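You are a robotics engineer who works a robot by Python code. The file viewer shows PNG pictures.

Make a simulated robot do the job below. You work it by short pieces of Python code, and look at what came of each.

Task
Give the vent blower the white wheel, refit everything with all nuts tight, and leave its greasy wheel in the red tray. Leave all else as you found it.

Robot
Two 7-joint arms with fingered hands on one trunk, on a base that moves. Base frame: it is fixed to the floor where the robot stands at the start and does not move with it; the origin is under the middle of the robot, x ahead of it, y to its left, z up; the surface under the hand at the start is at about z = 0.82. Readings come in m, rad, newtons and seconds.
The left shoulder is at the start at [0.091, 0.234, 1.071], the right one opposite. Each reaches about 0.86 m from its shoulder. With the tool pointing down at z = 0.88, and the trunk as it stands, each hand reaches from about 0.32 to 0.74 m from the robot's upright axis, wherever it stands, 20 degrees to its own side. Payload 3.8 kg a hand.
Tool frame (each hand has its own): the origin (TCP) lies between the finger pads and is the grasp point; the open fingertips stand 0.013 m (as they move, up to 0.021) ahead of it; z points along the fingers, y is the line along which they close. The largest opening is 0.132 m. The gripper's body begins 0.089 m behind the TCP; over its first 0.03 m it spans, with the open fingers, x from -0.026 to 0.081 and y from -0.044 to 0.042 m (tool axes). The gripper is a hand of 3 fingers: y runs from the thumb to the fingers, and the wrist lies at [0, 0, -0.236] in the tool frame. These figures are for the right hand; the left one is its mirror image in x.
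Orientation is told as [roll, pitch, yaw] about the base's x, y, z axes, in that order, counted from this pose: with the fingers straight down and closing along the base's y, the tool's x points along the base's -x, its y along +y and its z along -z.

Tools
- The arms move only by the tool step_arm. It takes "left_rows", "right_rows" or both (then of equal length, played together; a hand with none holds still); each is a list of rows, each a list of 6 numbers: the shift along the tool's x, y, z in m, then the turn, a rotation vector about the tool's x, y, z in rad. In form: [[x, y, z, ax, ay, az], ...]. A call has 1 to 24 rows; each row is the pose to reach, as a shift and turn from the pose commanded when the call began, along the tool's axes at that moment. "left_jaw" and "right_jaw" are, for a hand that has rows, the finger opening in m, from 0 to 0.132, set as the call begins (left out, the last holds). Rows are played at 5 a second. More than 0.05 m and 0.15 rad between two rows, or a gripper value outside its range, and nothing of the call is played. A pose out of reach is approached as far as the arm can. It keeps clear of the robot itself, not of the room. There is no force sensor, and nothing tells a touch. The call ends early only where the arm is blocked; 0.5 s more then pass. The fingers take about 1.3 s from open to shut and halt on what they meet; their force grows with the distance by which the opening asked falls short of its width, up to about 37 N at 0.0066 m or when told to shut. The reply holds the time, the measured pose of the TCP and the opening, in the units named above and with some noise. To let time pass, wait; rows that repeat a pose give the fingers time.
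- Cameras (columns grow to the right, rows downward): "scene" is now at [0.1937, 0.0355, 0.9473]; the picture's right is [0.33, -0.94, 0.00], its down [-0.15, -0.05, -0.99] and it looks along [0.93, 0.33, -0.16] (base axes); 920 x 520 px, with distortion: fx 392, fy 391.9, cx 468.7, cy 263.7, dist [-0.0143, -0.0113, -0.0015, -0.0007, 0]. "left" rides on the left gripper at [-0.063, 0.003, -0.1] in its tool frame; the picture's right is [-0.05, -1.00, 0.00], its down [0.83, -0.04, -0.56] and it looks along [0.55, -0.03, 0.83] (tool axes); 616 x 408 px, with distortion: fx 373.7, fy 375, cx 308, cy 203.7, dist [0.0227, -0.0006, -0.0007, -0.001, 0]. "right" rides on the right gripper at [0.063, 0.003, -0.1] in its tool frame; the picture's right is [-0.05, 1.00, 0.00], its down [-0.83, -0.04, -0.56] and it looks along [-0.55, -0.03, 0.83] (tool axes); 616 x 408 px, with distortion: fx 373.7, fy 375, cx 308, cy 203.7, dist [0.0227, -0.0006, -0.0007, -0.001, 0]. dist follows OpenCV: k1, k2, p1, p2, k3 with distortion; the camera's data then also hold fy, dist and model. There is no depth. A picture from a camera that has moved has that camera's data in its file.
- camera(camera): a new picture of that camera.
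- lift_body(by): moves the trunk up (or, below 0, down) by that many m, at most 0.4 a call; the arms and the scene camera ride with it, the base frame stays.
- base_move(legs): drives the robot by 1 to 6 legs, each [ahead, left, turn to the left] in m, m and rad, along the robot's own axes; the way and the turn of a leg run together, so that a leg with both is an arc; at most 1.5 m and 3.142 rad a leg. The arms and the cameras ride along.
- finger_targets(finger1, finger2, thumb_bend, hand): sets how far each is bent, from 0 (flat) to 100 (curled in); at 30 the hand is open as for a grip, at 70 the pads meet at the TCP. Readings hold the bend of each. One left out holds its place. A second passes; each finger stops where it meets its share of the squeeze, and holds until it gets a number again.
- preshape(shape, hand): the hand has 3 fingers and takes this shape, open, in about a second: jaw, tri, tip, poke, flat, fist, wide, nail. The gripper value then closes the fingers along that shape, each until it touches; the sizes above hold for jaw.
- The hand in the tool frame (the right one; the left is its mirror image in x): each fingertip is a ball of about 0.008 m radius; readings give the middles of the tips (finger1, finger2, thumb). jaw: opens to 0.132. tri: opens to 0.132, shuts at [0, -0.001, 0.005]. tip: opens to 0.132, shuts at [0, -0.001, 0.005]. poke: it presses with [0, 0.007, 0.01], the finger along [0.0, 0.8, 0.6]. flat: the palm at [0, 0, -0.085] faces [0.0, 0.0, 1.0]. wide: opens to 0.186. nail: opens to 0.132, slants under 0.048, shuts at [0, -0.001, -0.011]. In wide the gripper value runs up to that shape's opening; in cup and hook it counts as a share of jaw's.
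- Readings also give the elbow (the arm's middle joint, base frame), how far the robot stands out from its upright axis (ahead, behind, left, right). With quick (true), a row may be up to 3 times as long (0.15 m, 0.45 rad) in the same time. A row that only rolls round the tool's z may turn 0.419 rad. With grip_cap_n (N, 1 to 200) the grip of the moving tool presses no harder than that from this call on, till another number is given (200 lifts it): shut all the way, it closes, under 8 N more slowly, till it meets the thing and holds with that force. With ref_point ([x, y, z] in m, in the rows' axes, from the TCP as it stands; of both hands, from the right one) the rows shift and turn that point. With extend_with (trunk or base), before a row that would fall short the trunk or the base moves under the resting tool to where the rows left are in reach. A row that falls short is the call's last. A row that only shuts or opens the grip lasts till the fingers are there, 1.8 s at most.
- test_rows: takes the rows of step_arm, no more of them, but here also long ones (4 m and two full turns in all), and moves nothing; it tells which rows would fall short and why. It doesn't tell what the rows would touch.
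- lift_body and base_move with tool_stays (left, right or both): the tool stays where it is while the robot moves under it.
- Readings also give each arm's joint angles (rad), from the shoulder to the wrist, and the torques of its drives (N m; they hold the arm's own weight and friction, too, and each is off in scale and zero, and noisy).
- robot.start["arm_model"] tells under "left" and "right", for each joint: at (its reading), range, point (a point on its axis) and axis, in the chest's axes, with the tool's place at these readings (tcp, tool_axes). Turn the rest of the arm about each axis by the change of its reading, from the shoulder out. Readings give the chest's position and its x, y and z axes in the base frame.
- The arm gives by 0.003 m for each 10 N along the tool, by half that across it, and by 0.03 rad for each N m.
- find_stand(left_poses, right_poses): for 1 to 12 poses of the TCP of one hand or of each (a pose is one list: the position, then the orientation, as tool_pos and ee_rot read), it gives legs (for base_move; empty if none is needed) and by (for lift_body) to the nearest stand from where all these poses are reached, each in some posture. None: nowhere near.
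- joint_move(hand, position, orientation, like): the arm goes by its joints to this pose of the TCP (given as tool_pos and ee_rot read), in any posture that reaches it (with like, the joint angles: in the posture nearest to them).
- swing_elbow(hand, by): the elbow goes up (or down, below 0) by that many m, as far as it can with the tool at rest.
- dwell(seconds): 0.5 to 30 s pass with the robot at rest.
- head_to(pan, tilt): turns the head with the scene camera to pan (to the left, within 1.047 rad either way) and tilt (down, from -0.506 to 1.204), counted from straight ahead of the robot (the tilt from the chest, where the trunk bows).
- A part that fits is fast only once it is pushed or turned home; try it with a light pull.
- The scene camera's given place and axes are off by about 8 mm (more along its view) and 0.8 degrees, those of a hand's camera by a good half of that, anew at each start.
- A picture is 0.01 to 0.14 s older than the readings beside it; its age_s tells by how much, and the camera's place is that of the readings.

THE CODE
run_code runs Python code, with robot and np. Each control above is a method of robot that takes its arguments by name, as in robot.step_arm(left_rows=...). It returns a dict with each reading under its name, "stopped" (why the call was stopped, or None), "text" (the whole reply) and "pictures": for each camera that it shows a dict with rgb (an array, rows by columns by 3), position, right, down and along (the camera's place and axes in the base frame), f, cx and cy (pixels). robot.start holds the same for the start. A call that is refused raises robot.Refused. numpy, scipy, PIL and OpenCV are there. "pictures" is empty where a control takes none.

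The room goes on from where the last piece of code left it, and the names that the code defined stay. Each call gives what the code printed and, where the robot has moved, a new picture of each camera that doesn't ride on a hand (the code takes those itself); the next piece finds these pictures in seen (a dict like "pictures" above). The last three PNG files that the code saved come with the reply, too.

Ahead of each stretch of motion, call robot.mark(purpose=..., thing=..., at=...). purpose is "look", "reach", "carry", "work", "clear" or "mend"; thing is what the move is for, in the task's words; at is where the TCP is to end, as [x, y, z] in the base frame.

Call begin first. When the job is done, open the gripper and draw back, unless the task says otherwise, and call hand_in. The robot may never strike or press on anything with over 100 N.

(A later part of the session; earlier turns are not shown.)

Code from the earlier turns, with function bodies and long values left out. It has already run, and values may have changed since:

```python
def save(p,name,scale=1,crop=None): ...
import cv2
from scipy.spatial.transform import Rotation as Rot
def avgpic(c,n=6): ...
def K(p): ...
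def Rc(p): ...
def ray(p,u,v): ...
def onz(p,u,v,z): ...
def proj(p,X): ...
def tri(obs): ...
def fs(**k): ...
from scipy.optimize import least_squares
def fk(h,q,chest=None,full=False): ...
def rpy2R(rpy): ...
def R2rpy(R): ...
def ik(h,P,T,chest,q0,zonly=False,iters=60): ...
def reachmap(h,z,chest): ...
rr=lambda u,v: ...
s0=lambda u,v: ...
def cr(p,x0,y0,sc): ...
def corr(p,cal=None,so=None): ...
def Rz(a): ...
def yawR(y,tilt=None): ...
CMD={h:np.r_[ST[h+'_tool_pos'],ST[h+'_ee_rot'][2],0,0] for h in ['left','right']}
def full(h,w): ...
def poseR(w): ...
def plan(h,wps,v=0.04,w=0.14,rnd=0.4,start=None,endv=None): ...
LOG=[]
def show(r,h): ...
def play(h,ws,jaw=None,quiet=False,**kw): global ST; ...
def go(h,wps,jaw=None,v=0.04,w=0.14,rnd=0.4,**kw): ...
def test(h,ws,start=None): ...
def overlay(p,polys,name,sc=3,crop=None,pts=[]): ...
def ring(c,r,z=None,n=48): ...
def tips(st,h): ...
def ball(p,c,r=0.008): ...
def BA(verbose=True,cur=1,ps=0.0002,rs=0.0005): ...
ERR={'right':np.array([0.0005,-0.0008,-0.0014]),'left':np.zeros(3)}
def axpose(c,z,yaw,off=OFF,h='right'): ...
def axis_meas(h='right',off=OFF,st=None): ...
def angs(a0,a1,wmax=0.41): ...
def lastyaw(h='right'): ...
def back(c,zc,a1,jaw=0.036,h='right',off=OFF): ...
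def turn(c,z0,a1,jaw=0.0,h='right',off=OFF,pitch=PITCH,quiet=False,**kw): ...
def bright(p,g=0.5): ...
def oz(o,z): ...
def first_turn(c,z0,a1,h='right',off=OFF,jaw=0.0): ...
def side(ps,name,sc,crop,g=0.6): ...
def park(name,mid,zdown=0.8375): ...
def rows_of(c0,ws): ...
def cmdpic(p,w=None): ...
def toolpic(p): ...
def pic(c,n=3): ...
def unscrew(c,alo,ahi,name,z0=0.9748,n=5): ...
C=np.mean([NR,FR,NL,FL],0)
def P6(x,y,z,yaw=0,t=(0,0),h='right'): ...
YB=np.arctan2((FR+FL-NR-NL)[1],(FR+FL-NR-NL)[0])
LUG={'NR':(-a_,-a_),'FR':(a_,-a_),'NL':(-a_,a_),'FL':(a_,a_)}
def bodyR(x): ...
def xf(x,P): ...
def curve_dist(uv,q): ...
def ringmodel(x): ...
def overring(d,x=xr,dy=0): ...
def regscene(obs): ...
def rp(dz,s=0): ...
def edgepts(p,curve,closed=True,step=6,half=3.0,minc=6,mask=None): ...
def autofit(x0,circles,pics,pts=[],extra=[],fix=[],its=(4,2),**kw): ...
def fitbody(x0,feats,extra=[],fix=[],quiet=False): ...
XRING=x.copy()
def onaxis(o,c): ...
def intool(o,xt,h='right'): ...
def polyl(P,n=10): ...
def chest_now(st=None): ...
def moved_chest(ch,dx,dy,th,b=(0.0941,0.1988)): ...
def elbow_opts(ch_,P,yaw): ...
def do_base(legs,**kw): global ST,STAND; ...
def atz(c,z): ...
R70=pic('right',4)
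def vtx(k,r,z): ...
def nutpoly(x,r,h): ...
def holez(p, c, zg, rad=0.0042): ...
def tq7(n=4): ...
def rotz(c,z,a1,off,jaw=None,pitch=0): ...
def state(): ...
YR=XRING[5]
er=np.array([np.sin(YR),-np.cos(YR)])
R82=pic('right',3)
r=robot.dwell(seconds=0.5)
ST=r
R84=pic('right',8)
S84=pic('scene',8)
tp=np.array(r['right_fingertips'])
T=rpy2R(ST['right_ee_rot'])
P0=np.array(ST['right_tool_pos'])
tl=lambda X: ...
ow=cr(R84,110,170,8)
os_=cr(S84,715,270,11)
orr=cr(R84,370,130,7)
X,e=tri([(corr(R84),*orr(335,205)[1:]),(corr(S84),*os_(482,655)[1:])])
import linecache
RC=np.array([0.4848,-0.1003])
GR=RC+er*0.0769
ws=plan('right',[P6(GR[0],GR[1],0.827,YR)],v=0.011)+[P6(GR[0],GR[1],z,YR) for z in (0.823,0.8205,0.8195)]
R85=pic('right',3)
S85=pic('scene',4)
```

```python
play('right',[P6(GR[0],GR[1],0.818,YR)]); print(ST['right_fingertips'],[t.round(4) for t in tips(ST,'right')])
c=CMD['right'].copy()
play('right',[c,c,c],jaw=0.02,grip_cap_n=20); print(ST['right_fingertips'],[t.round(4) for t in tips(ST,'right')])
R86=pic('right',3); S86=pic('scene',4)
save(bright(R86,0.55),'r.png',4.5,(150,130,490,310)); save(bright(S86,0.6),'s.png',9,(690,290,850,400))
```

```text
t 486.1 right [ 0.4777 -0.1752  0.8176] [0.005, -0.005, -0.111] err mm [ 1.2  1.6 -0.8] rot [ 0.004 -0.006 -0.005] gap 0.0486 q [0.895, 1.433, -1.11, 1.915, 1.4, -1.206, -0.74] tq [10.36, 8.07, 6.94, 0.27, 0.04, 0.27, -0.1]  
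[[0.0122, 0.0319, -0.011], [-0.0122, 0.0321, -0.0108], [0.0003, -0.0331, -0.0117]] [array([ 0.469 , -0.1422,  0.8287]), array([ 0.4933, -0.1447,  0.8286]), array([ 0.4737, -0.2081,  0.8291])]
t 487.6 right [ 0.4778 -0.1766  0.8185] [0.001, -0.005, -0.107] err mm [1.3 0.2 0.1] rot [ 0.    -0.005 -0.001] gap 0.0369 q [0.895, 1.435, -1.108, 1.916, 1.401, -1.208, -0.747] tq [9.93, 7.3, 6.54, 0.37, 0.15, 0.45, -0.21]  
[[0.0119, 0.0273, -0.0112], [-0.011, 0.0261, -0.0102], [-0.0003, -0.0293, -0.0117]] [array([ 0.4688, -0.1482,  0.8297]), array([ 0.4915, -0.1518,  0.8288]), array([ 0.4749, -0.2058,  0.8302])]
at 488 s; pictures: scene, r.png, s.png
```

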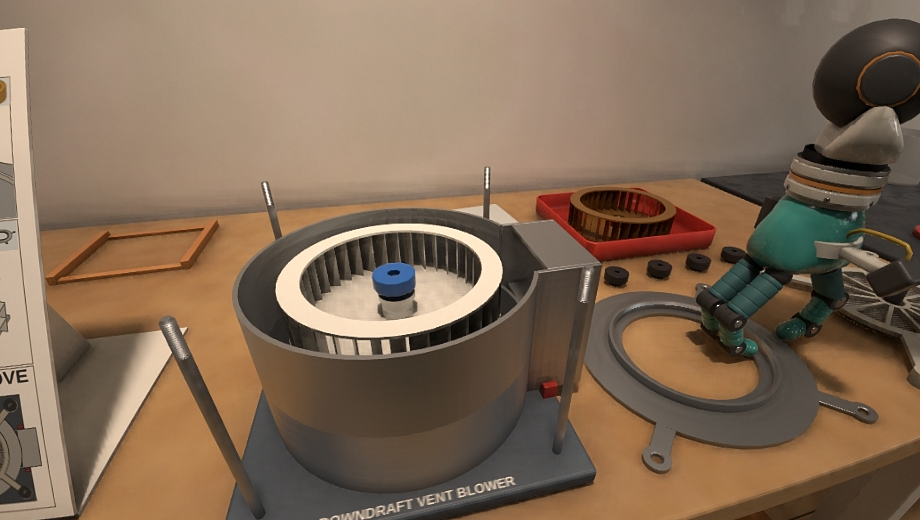

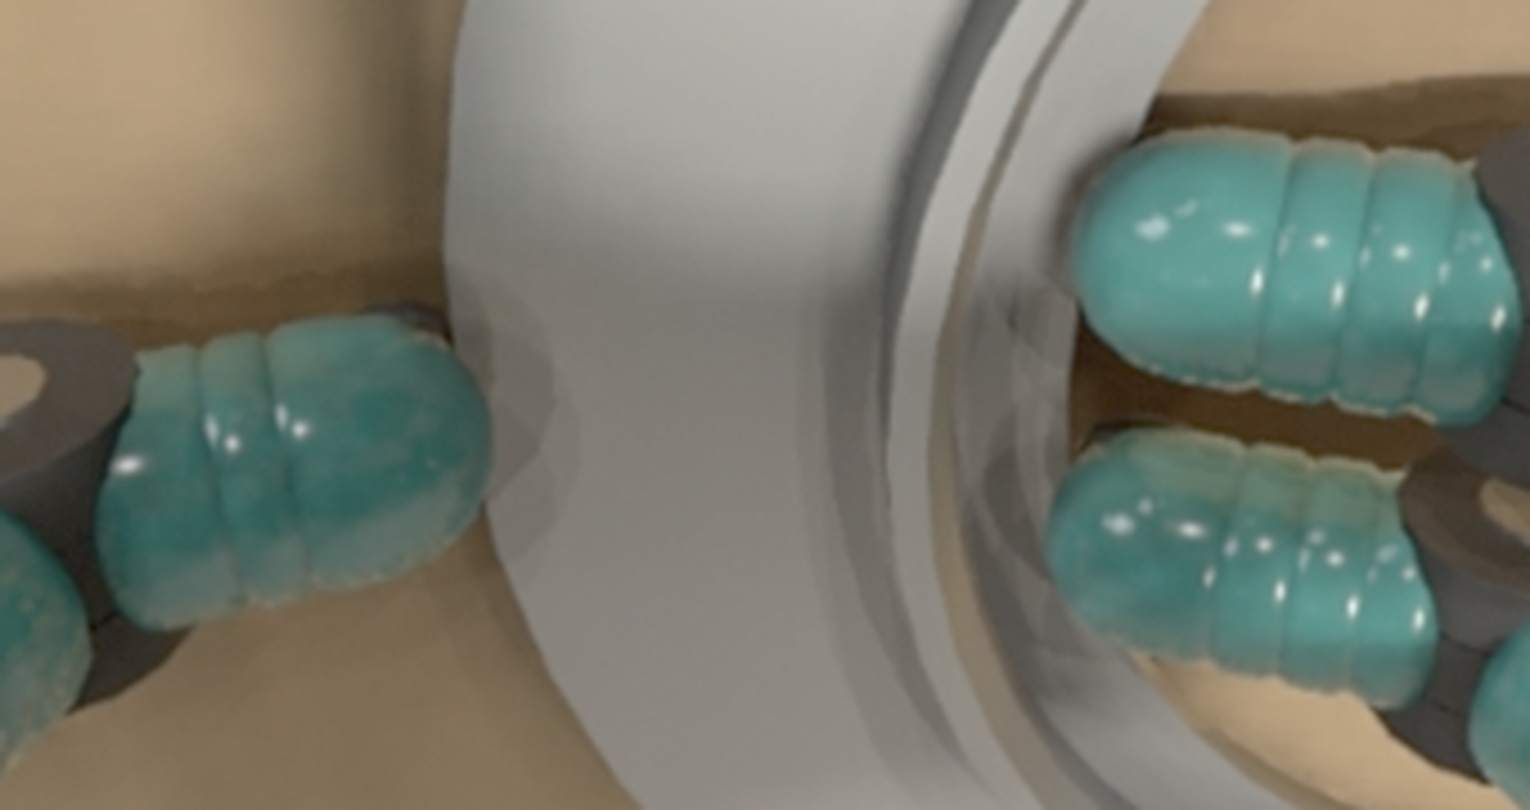

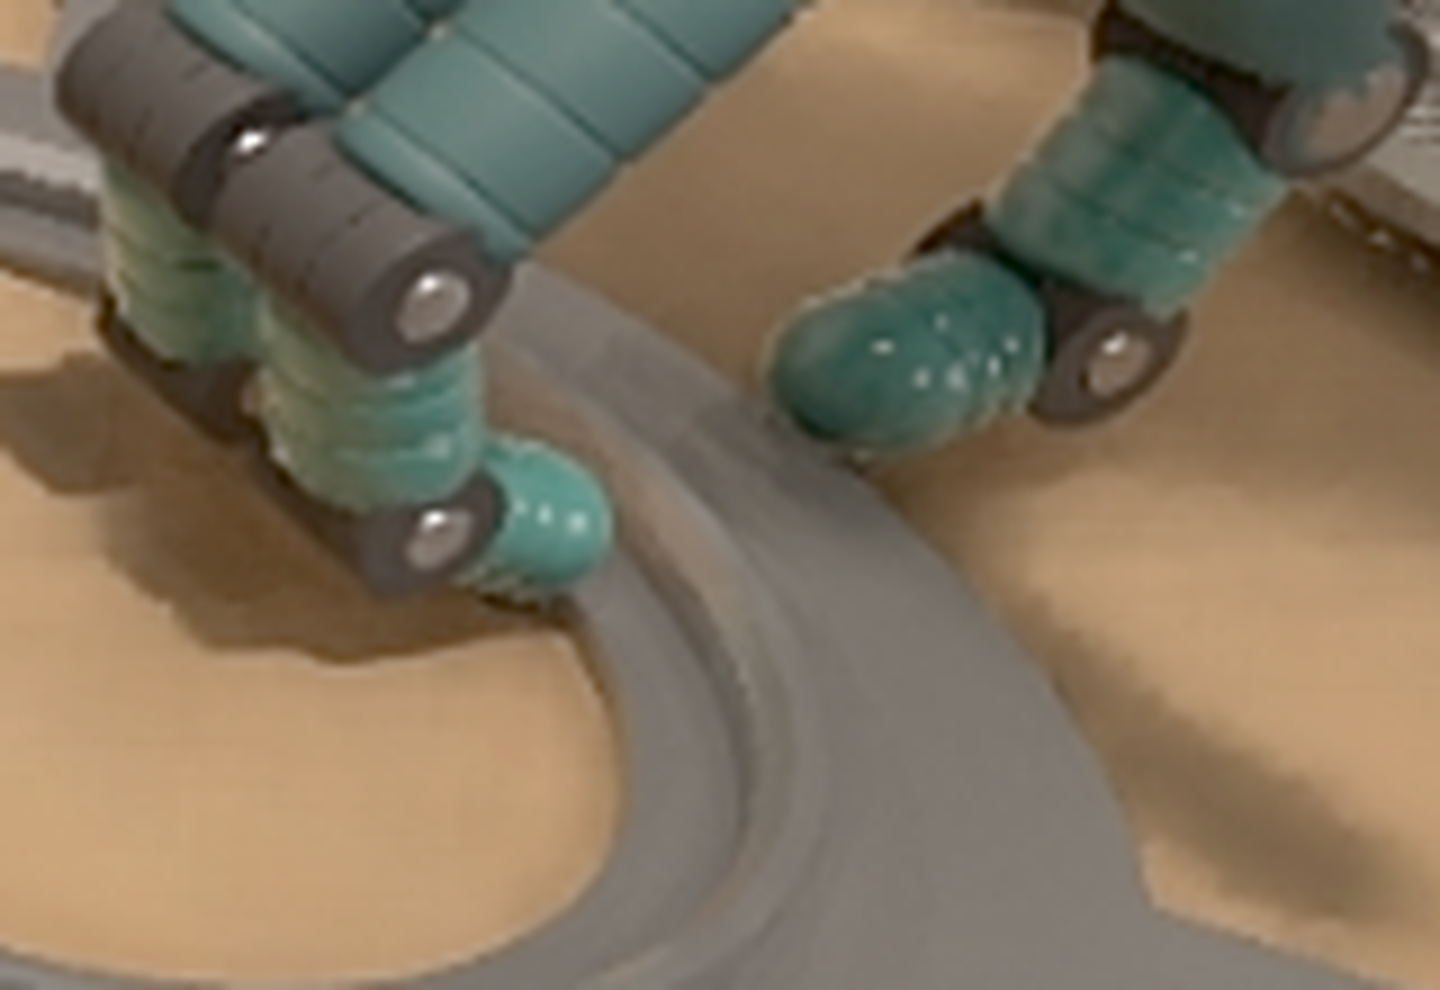

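```python
robot.mark(purpose='carry',thing='inlet ring',at=[C[0],C[1]-0.077,0.94])
c=CMD['right'].copy()
play('right',[c+[0,0,d,0,0,0] for d in (0.002,0.005,0.009,0.012)]); print(ST['right_fingertips'])
R87=pic('right',3); S87=pic('scene',4)
save(bright(R87,0.55),'r.png',4.5,(150,130,490,310)); 
side([S86,S87],'s.png',2.4,(570,250,900,490),0.7)
```

```text
t 488.9 right [ 0.4775 -0.1768  0.8308] [-0.004, -0.006, -0.105] err mm [ 1.  -0.   0.4] rot [-0.005 -0.006  0.001] gap 0.0366 q [0.911, 1.45, -1.098, 1.936, 1.414, -1.232, -0.74] tq [12.0, 8.16, 8.11, 0.58, 0.19, 0.29, -0.03]  
[[0.0117, 0.0272, -0.0091], [-0.0113, 0.0265, -0.0098], [-0.0002, -0.0272, -0.0115]]
at 489 s; pictures: scene, r.png, s.png
```

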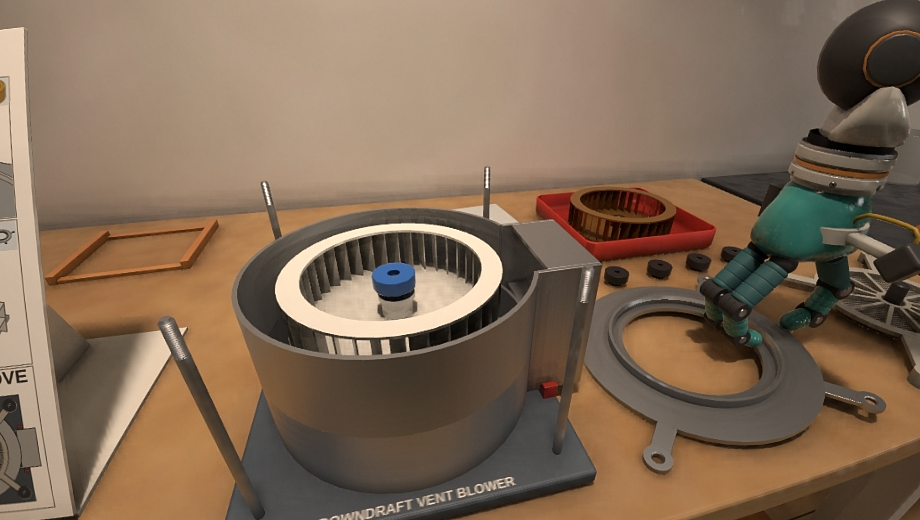

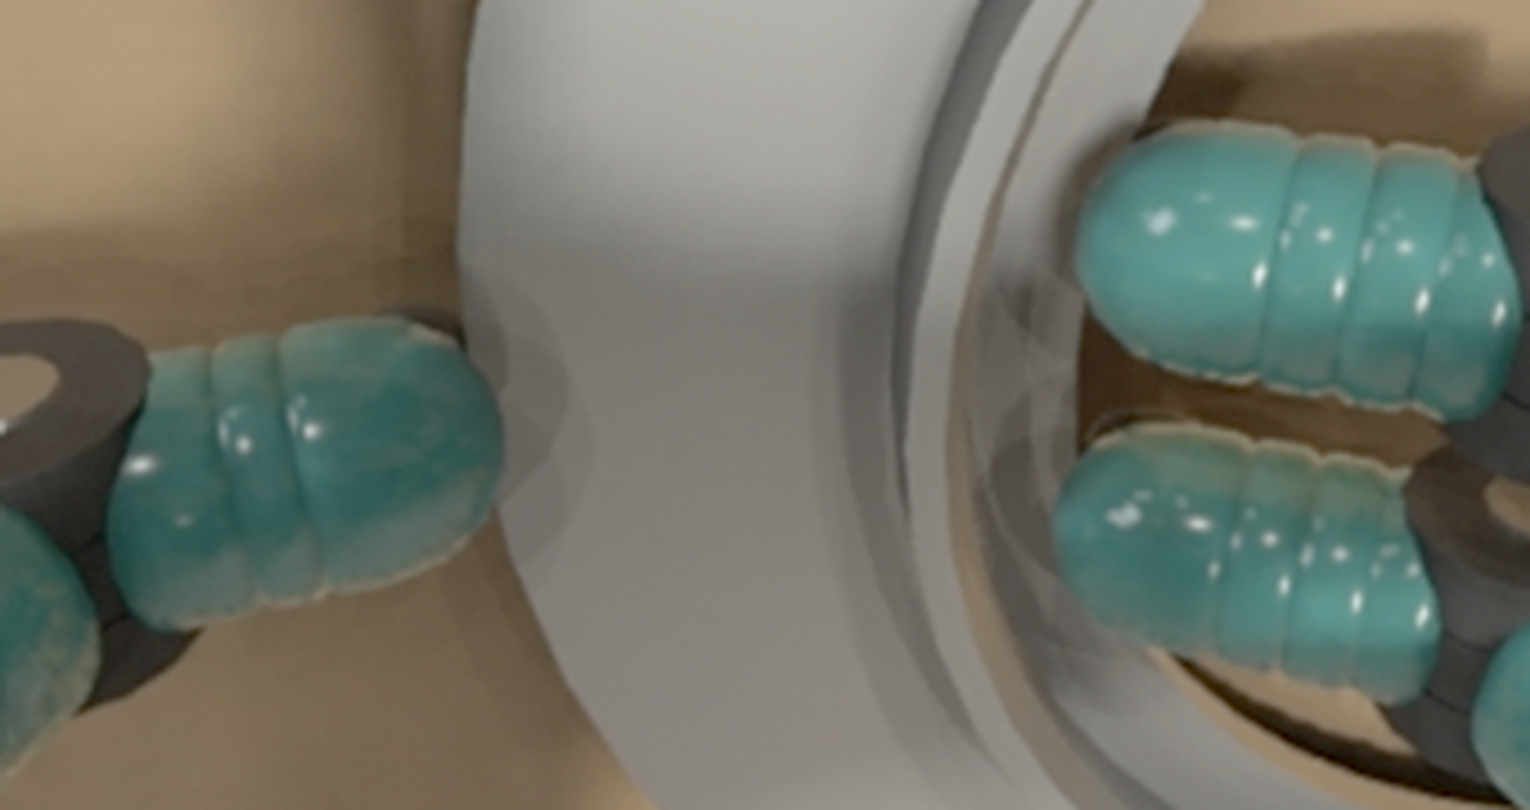

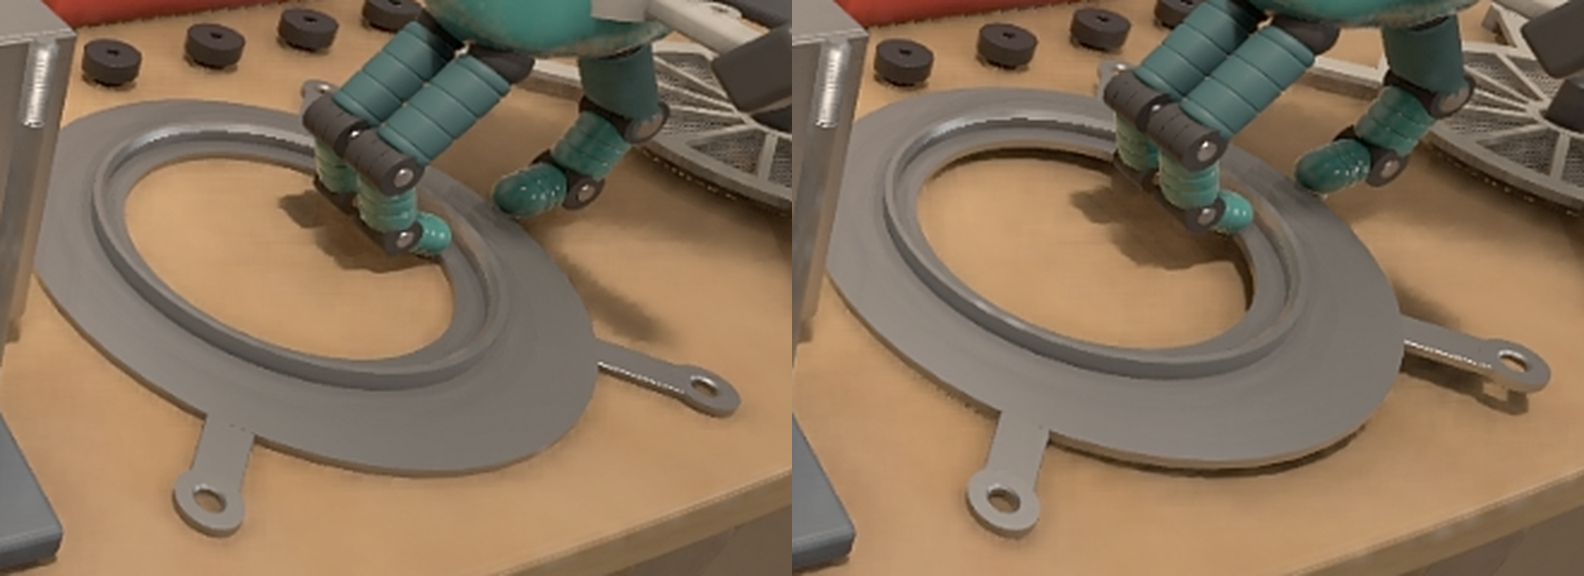

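```python
RCIRC=[(0.0999,0),(0.0578,0)]
def ringfit(p,x0,its=(5,3,2)): return autofit(x0,RCIRC,[p],fix=[5],its=its)
x86=ringfit(S86,np.r_[RC,0.8245,0,0,YR],its=(3,2))
x87=ringfit(S87,x86+[0,0,0.006,-0.06,0,0],its=(3,2))
c=CMD['right'].copy(); ax=np.array([np.cos(YR),np.sin(YR)])
play('right',[c+np.r_[0,0,d,0,ax*t] for d,t in ((0.002,0.02),(0.005,0.045),(0.008,0.06))]); print(ST['right_fingertips'])
R88=pic('right',3); S88=pic('scene',4)
save(bright(R88,0.55),'r.png',4.5,(150,130,490,310)); 
side([S87,S88],'s.png',2.4,(570,250,900,490),0.7)
```

```text
pose [ 0.4853 -0.0988  0.8229 -0.0084  0.0054 -0.1062] {} med 0.32 max 5.5
pose [ 0.4862 -0.0989  0.8221 -0.0016 -0.0005 -0.1062] {} med 0.18 max 3.0
107 pts
pose [ 0.486  -0.0985  0.828  -0.06    0.008  -0.1062] {} med 0.34 max 3.3
pose [ 0.4859 -0.0979  0.8285 -0.0582  0.0109 -0.1062] {} med 0.12 max 2.5
106 pts
t 489.9 right [ 0.4795 -0.1775  0.8371] [0.056, -0.005, -0.105] err mm [ 3.  -0.7 -1.3] rot [-0.005 -0.005  0.001] gap 0.0362 q [0.894, 1.484, -1.073, 1.927, 1.485, -1.187, -0.799] tq [11.14, 8.67, 8.21, 0.25, 0.37, 0.52, -0.15]  
[[0.0117, 0.0272, -0.0091], [-0.0113, 0.0265, -0.0098], [-0.0002, -0.0272, -0.0115]]
at 490 s; pictures: scene, r.png, s.png
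```

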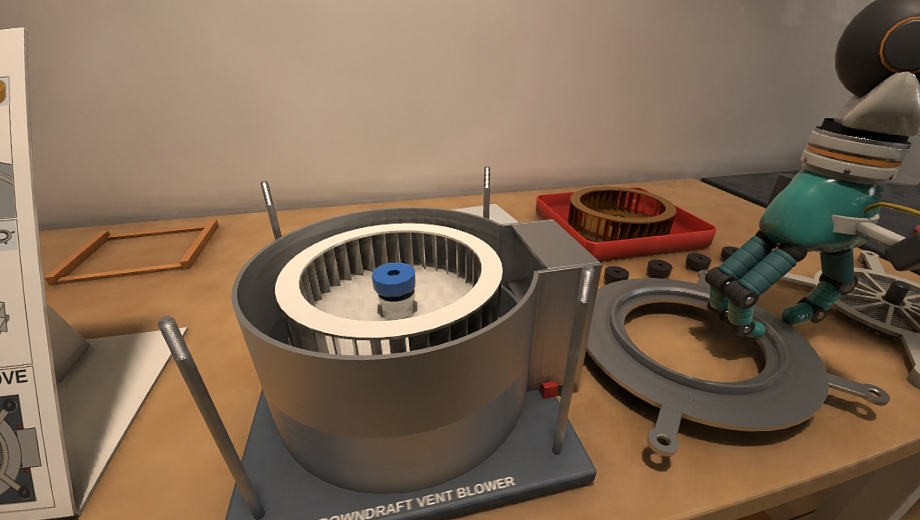

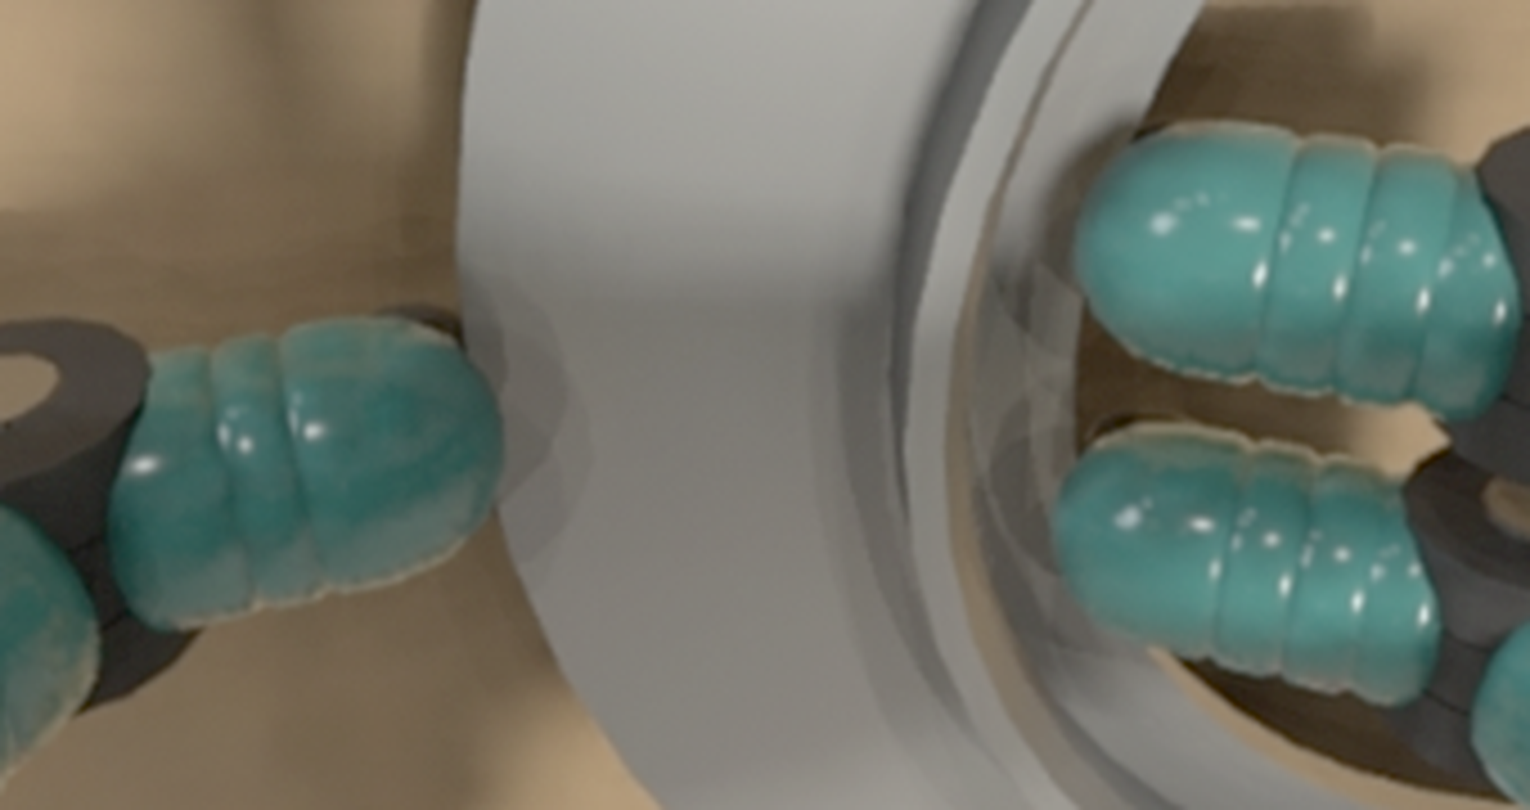

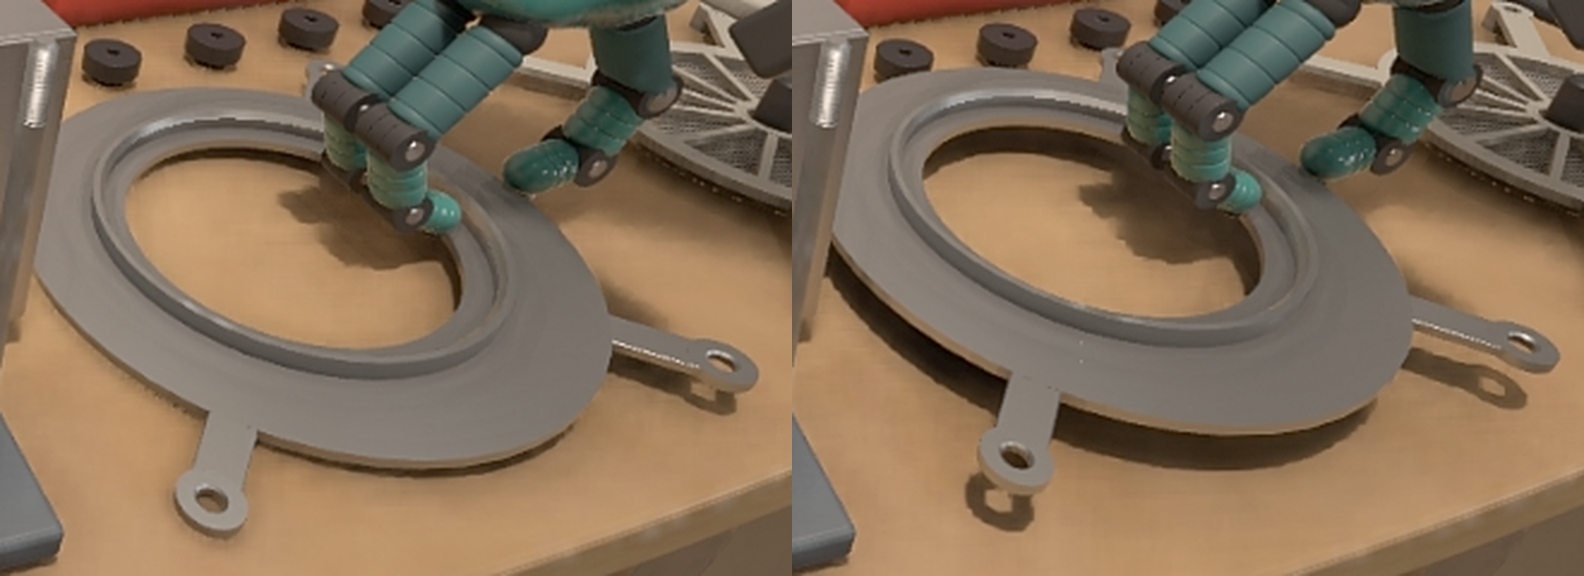

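```python
def ring_in_tool(p,x0=None):
    x0=np.array([0,0.078,0.0,0.06,0,0]) if x0 is None else x0
    return autofit(x0,RCIRC,[toolpic(p)],fix=[5],its=(5,2))
def shift(a,b,box):
    A=cv2.cvtColor(a['rgb'],cv2.COLOR_RGB2GRAY).astype(np.float32); B=cv2.cvtColor(b['rgb'],cv2.COLOR_RGB2GRAY).astype(np.float32)
    x0,y0,x1,y1=box; return np.round(cv2.phaseCorrelate(A[y0:y1,x0:x1].copy(),B[y0:y1,x0:x1].copy(),cv2.createHanningWindow((x1-x0,y1-y0),cv2.CV_32F))[0],2)
c=CMD['right'].copy()
play('right',[c+[0,0,d,0,0,0] for d in (0.001,0.003,0.007,0.012,0.016)],grip_cap_n=28); print(ST['right_fingertips'])
R89=pic('right',3); S89=pic('scene',4)
for p in (R86,R87,R88,R89): x=ring_in_tool(p,np.array([0,0.078,-0.005 if p is R86 else 0,0 if p is R86 else 0.06,0,0]))
side([R88,R89],'r.png',2.3,(150,130,490,310),0.55)
side([S88,S89],'s.png',2.4,(570,220,900,490),0.7)
```

```text
t 491.1 right [ 0.4777 -0.176   0.8547] [0.056, -0.007, -0.105] err mm [1.2 0.8 0.3] rot [-0.005 -0.007  0.001] gap 0.0362 q [0.909, 1.51, -1.056, 1.948, 1.513, -1.211, -0.799] tq [10.83, 8.3, 8.03, 0.03, 0.32, 0.4, -0.07]  
[[0.0117, 0.0272, -0.0091], [-0.0113, 0.0265, -0.0098], [-0.0002, -0.0272, -0.0115]]
pose [-0.0023  0.0783 -0.0033  0.0033  0.0098  0.    ] {} med 0.16 max 6.2
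pose [-0.0023  0.0784 -0.0031  0.0051  0.0083  0.    ] {} med 0.12 max 1.9
117 pts
pose [ 0.0003  0.0788 -0.0019  0.0415  0.0286  0.    ] {} med 0.56 max 8.1
pose [-0.0001  0.0787 -0.0019  0.0409  0.0331  0.    ] {} med 0.38 max 3.0
92 pts
pose [-0.0015  0.079   0.0008  0.0498  0.0229 -0.    ] {} med 0.23 max 13.2
pose [-0.002   0.0791  0.0018  0.0585  0.0206 -0.    ] {} med 0.17 max 3.2
109 pts
pose [-0.0018  0.0791  0.0013  0.0516  0.0206 -0.    ] {} med 0.18 max 7.8
pose [-0.002   0.0791  0.0017  0.0559  0.0215 -0.    ] {} med 0.18 max 2.8
106 pts
at 491 s; pictures: scene, r.png, s.png
```

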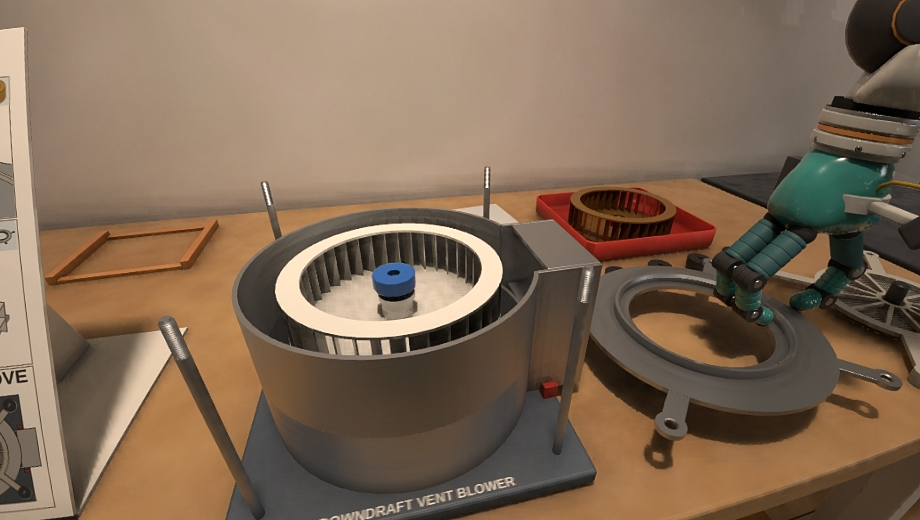

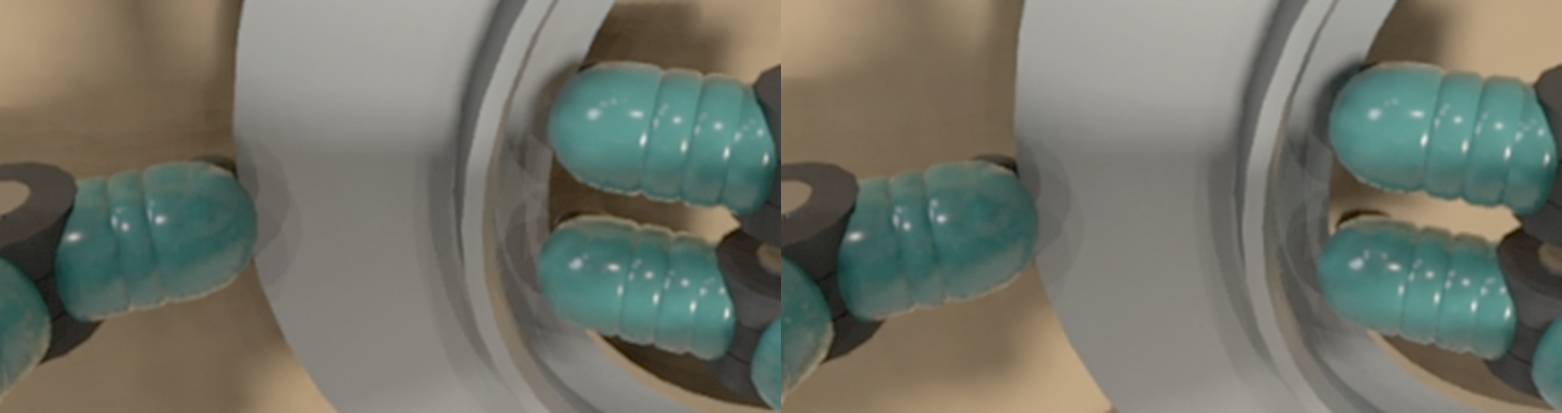

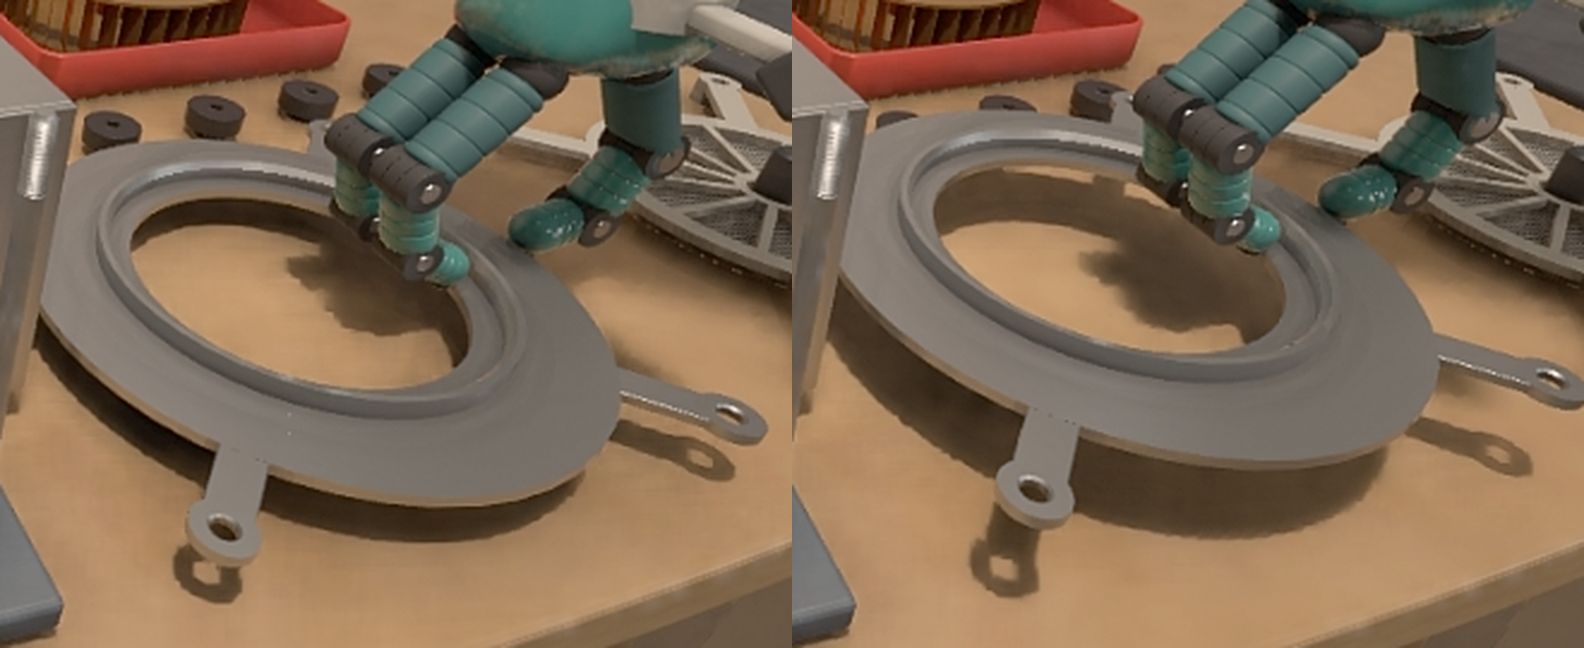

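```python
print(LUG)
def tool_for(xd,xnow,w=None):
    # tool pose that brings the held body from pose xnow (seen at tool pose w) to pose xd
    w=CMD['right'] if w is None else w
    D=bodyR(xd)@bodyR(xnow).T; T=D@poseR(w); p=D@(w[:3]+ERR['right']-xnow[:3])+xd[:3]
    f=lambda v: Rot.from_matrix(poseR(np.r_[0,0,0,v])@T.T).as_rotvec()
    v=least_squares(f,w[3:6]).x; return np.r_[p-ERR['right'],v]
s89=cr(S89,570,220,2.4); r89=cr(cmdpic(R89),0,0,1)
F=[(s89(1033-792,490),('p',*LUG['NL'],0)),(s89(1551-792,377),('p',*LUG['NR'],0))]
x89=autofit(np.r_[0.486,-0.098,0.857,0,0,YR],RCIRC,[S89,cmdpic(R89)],pts=F*4,its=(8,4,2))
overlay(cmdpic(bright(R89,0.7)),ringmodel(x89),'r.png',2.5)
overlay(bright(S89,0.7),ringmodel(x89),'s.png',4,(570,220,920,490))
XUP=np.r_[x89[:2],0.987,0,0,YB]; wu=tool_for(XUP,x89); wo=tool_for(np.r_[C[:2],0.987,0,0,YB],x89); print(CMD['right'],wu,wo)
test('right',plan('right',[wu,wo,wo-[0,0,0.045,0,0,0]]))
```

```text
{'NR': (np.float64(-0.09164103884177655), np.float64(-0.09164103884177655)), 'FR': (np.float64(0.09164103884177655), np.float64(-0.09164103884177655)), 'NL': (np.float64(-0.09164103884177655), np.float64(0.09164103884177655)), 'FL': (np.float64(0.09164103884177655), np.float64(0.09164103884177655))}
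pose [ 0.4866 -0.0981  0.8567 -0.004   0.0161 -0.0998] {} med 0.74 max 9.3
pose [ 0.4867 -0.0981  0.8568 -0.0025  0.0173 -0.1004] {} med 0.50 max 4.8
pose [ 0.4868 -0.0982  0.8567 -0.0028  0.0173 -0.1002] {} med 0.42 max 2.5
228 pts
[ 0.4765 -0.1768  0.8544 -0.1062  0.0597 -0.0064] [ 0.4795 -0.1771  0.9843 -0.0682  0.0633 -0.0212] [ 0.5137  0.077   0.9843 -0.0682  0.0633 -0.0212]
every row is in reach
right fingertips at the last pose, as now bent (base frame): [[0.504, 0.105, 0.95], [0.528, 0.103, 0.951], [0.512, 0.05, 0.949]]
at 491 s; pictures: scene, r.png, s.png
```

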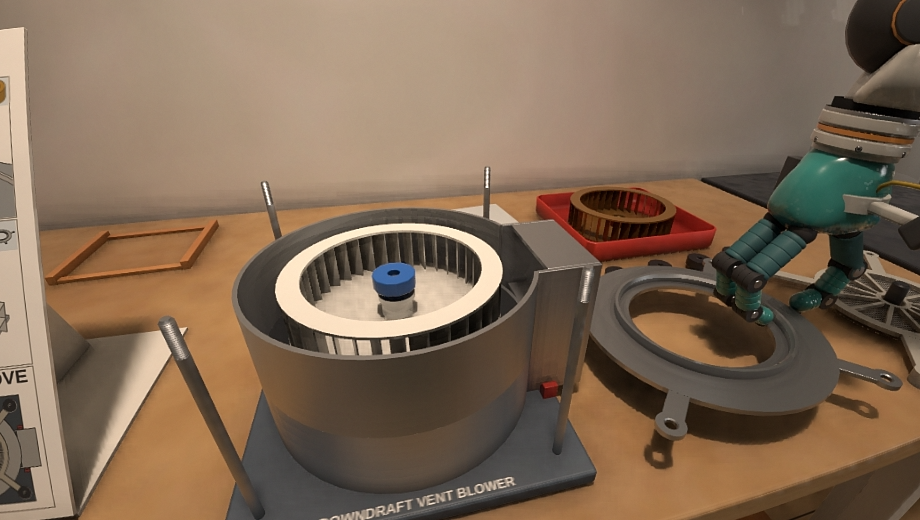

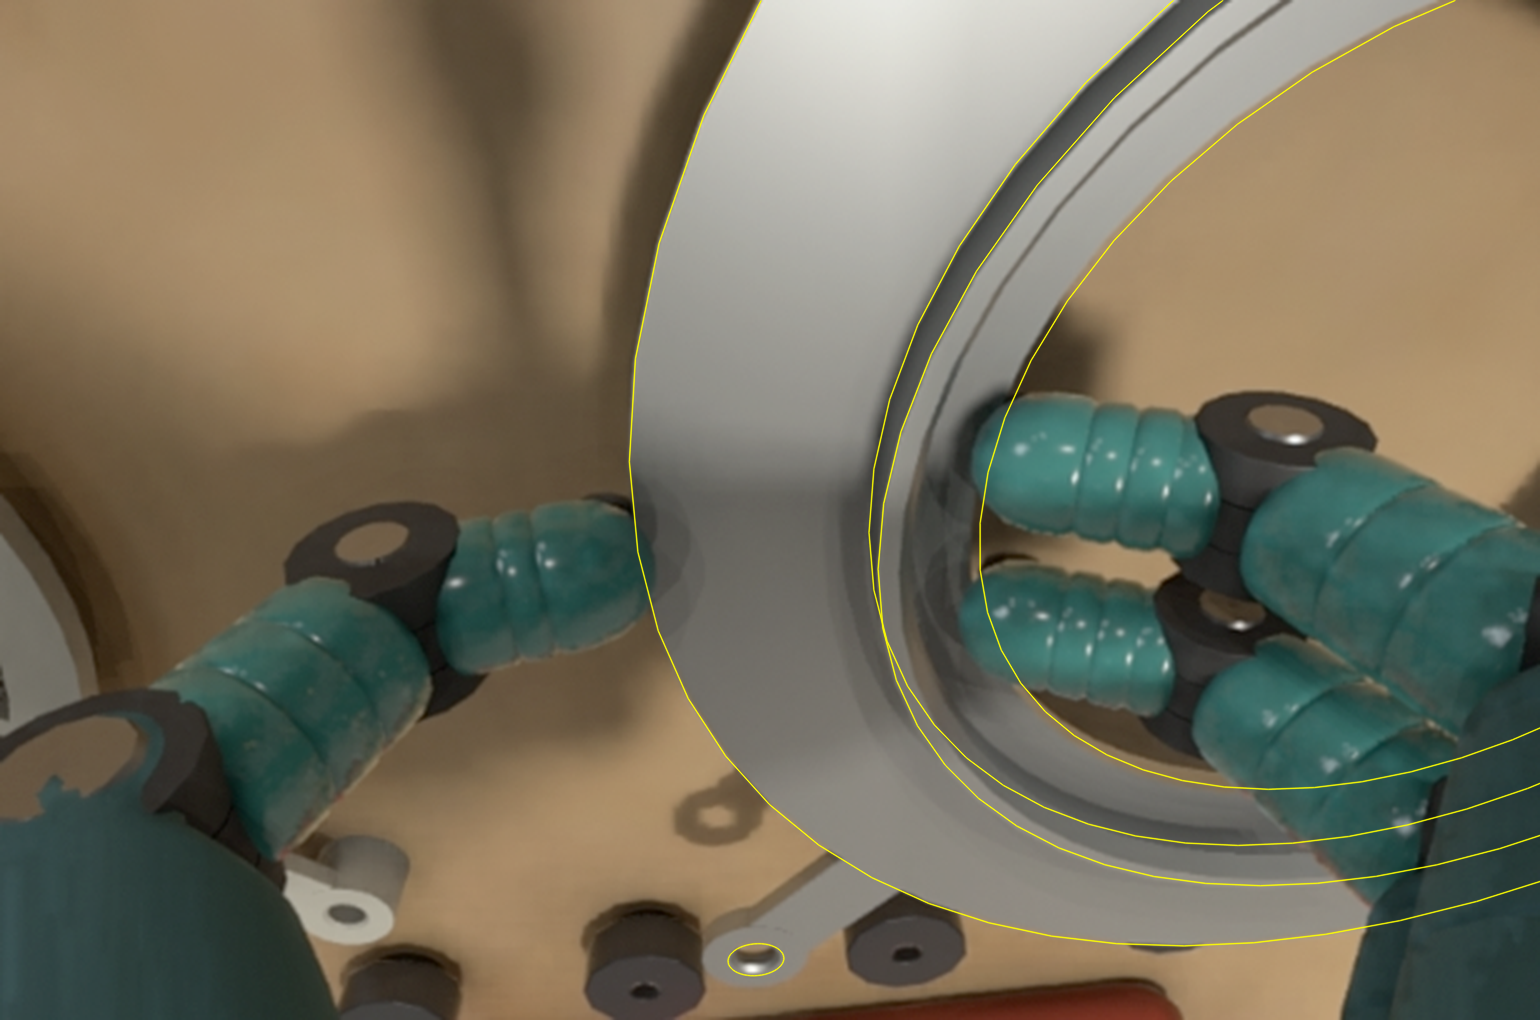

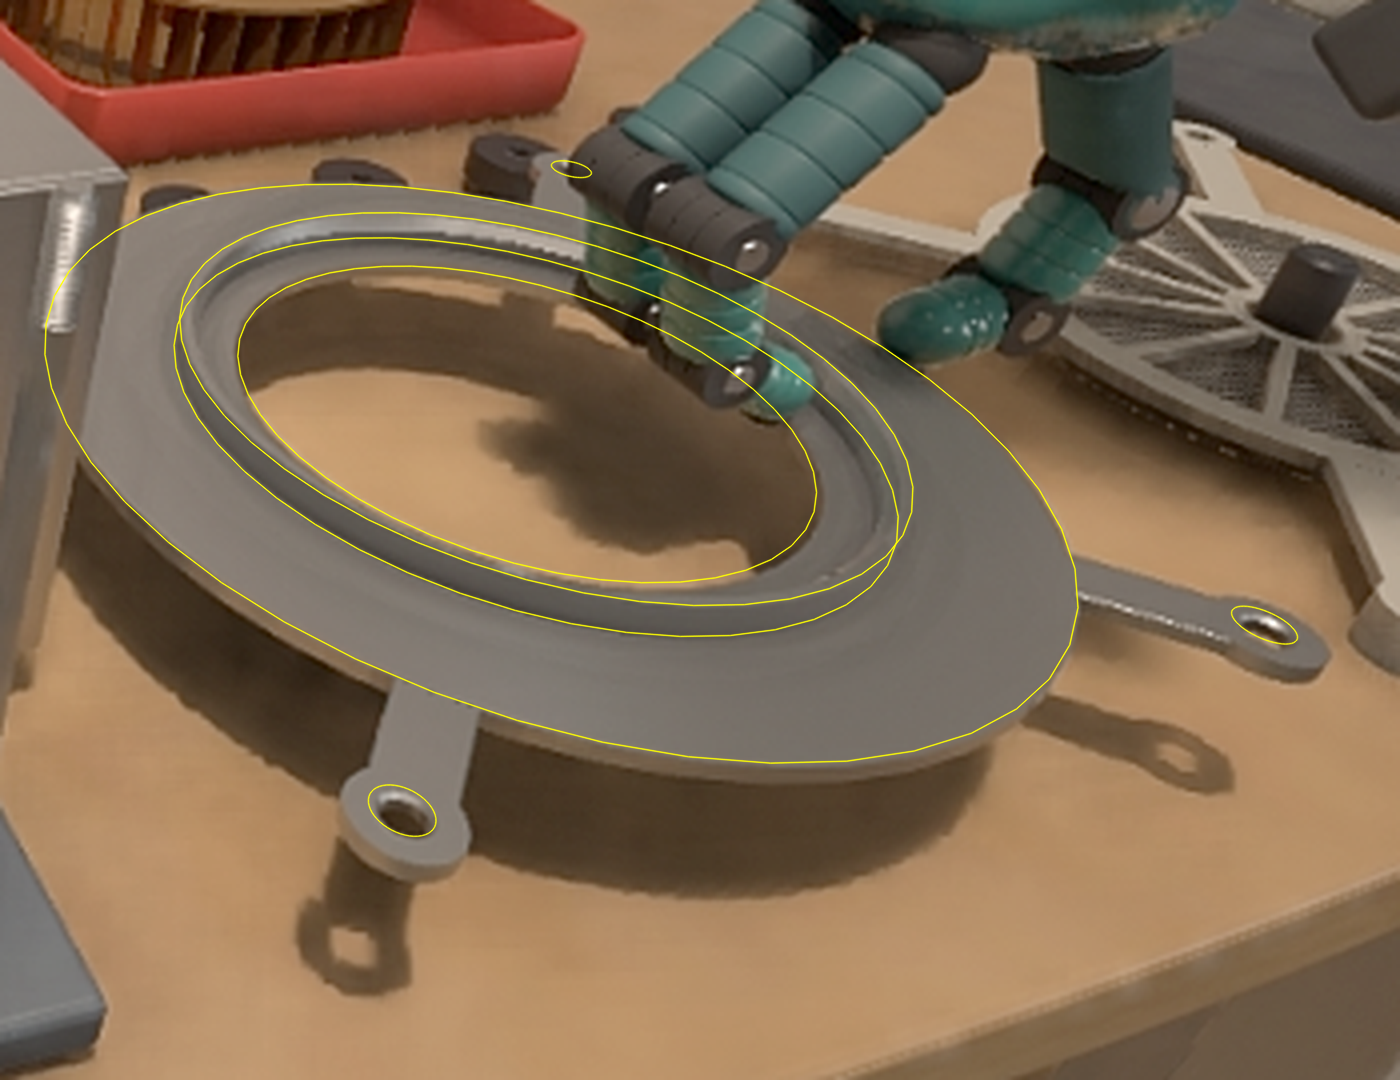

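```python
robot.mark(purpose='carry',thing='inlet ring',at=[wo[0],wo[1],0.941])
def smooth(w0,w1,n):
    t=np.arange(1,n+1)/n; s=t-np.sin(2*np.pi*t)/(2*np.pi)*0.8
    return [w0+(w1-w0)*x for x in s]
play('right',smooth(CMD['right'].copy(),wu,14)); print(ST['right_fingertips'])
R90=pic('right',3); S90=pic('scene',4)
x=ring_in_tool(R90,np.array([-0.002,0.079,0.0017,0.056,0.02,0]))
x90=autofit(XUP,RCIRC,[S90,cmdpic(R90)],fix=[5],its=(5,2))
side([R89,R90],'r.png',2.3,(150,130,490,310),0.55)
overlay(bright(S90,0.7),ringmodel(x90),'s.png',3,(520,100,920,380))
```

```text
t 494.2 right [ 0.4818 -0.1762  0.984 ] [0.068, -0.02, -0.067] err mm [ 2.3  0.9 -0.3] rot [ 0.003 -0.003  0.002] gap 0.0355 q [1.068, 1.649, -0.899, 1.991, 1.752, -1.436, -0.871] tq [10.95, 7.82, 8.3, -1.33, 0.34, 0.37, -0.15]  
[[0.0117, 0.0272, -0.0091], [-0.0113, 0.0265, -0.0098], [0.0001, -0.0274, -0.0117]]
pose [-0.0019  0.0787  0.0004  0.0382  0.0256  0.    ] {} med 0.25 max 6.4
pose [-0.002   0.0787  0.0004  0.0375  0.0252 -0.    ] {} med 0.18 max 2.5
107 pts
pose [ 0.4875 -0.0987  0.9872  0.012  -0.0002 -0.0627] {} med 1.29 max 7.8
pose [ 0.4874 -0.0988  0.9874  0.0113  0.0003 -0.0627] {} med 0.59 max 2.8
191 pts
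at 494 s; pictures: scene, r.png, s.png
```

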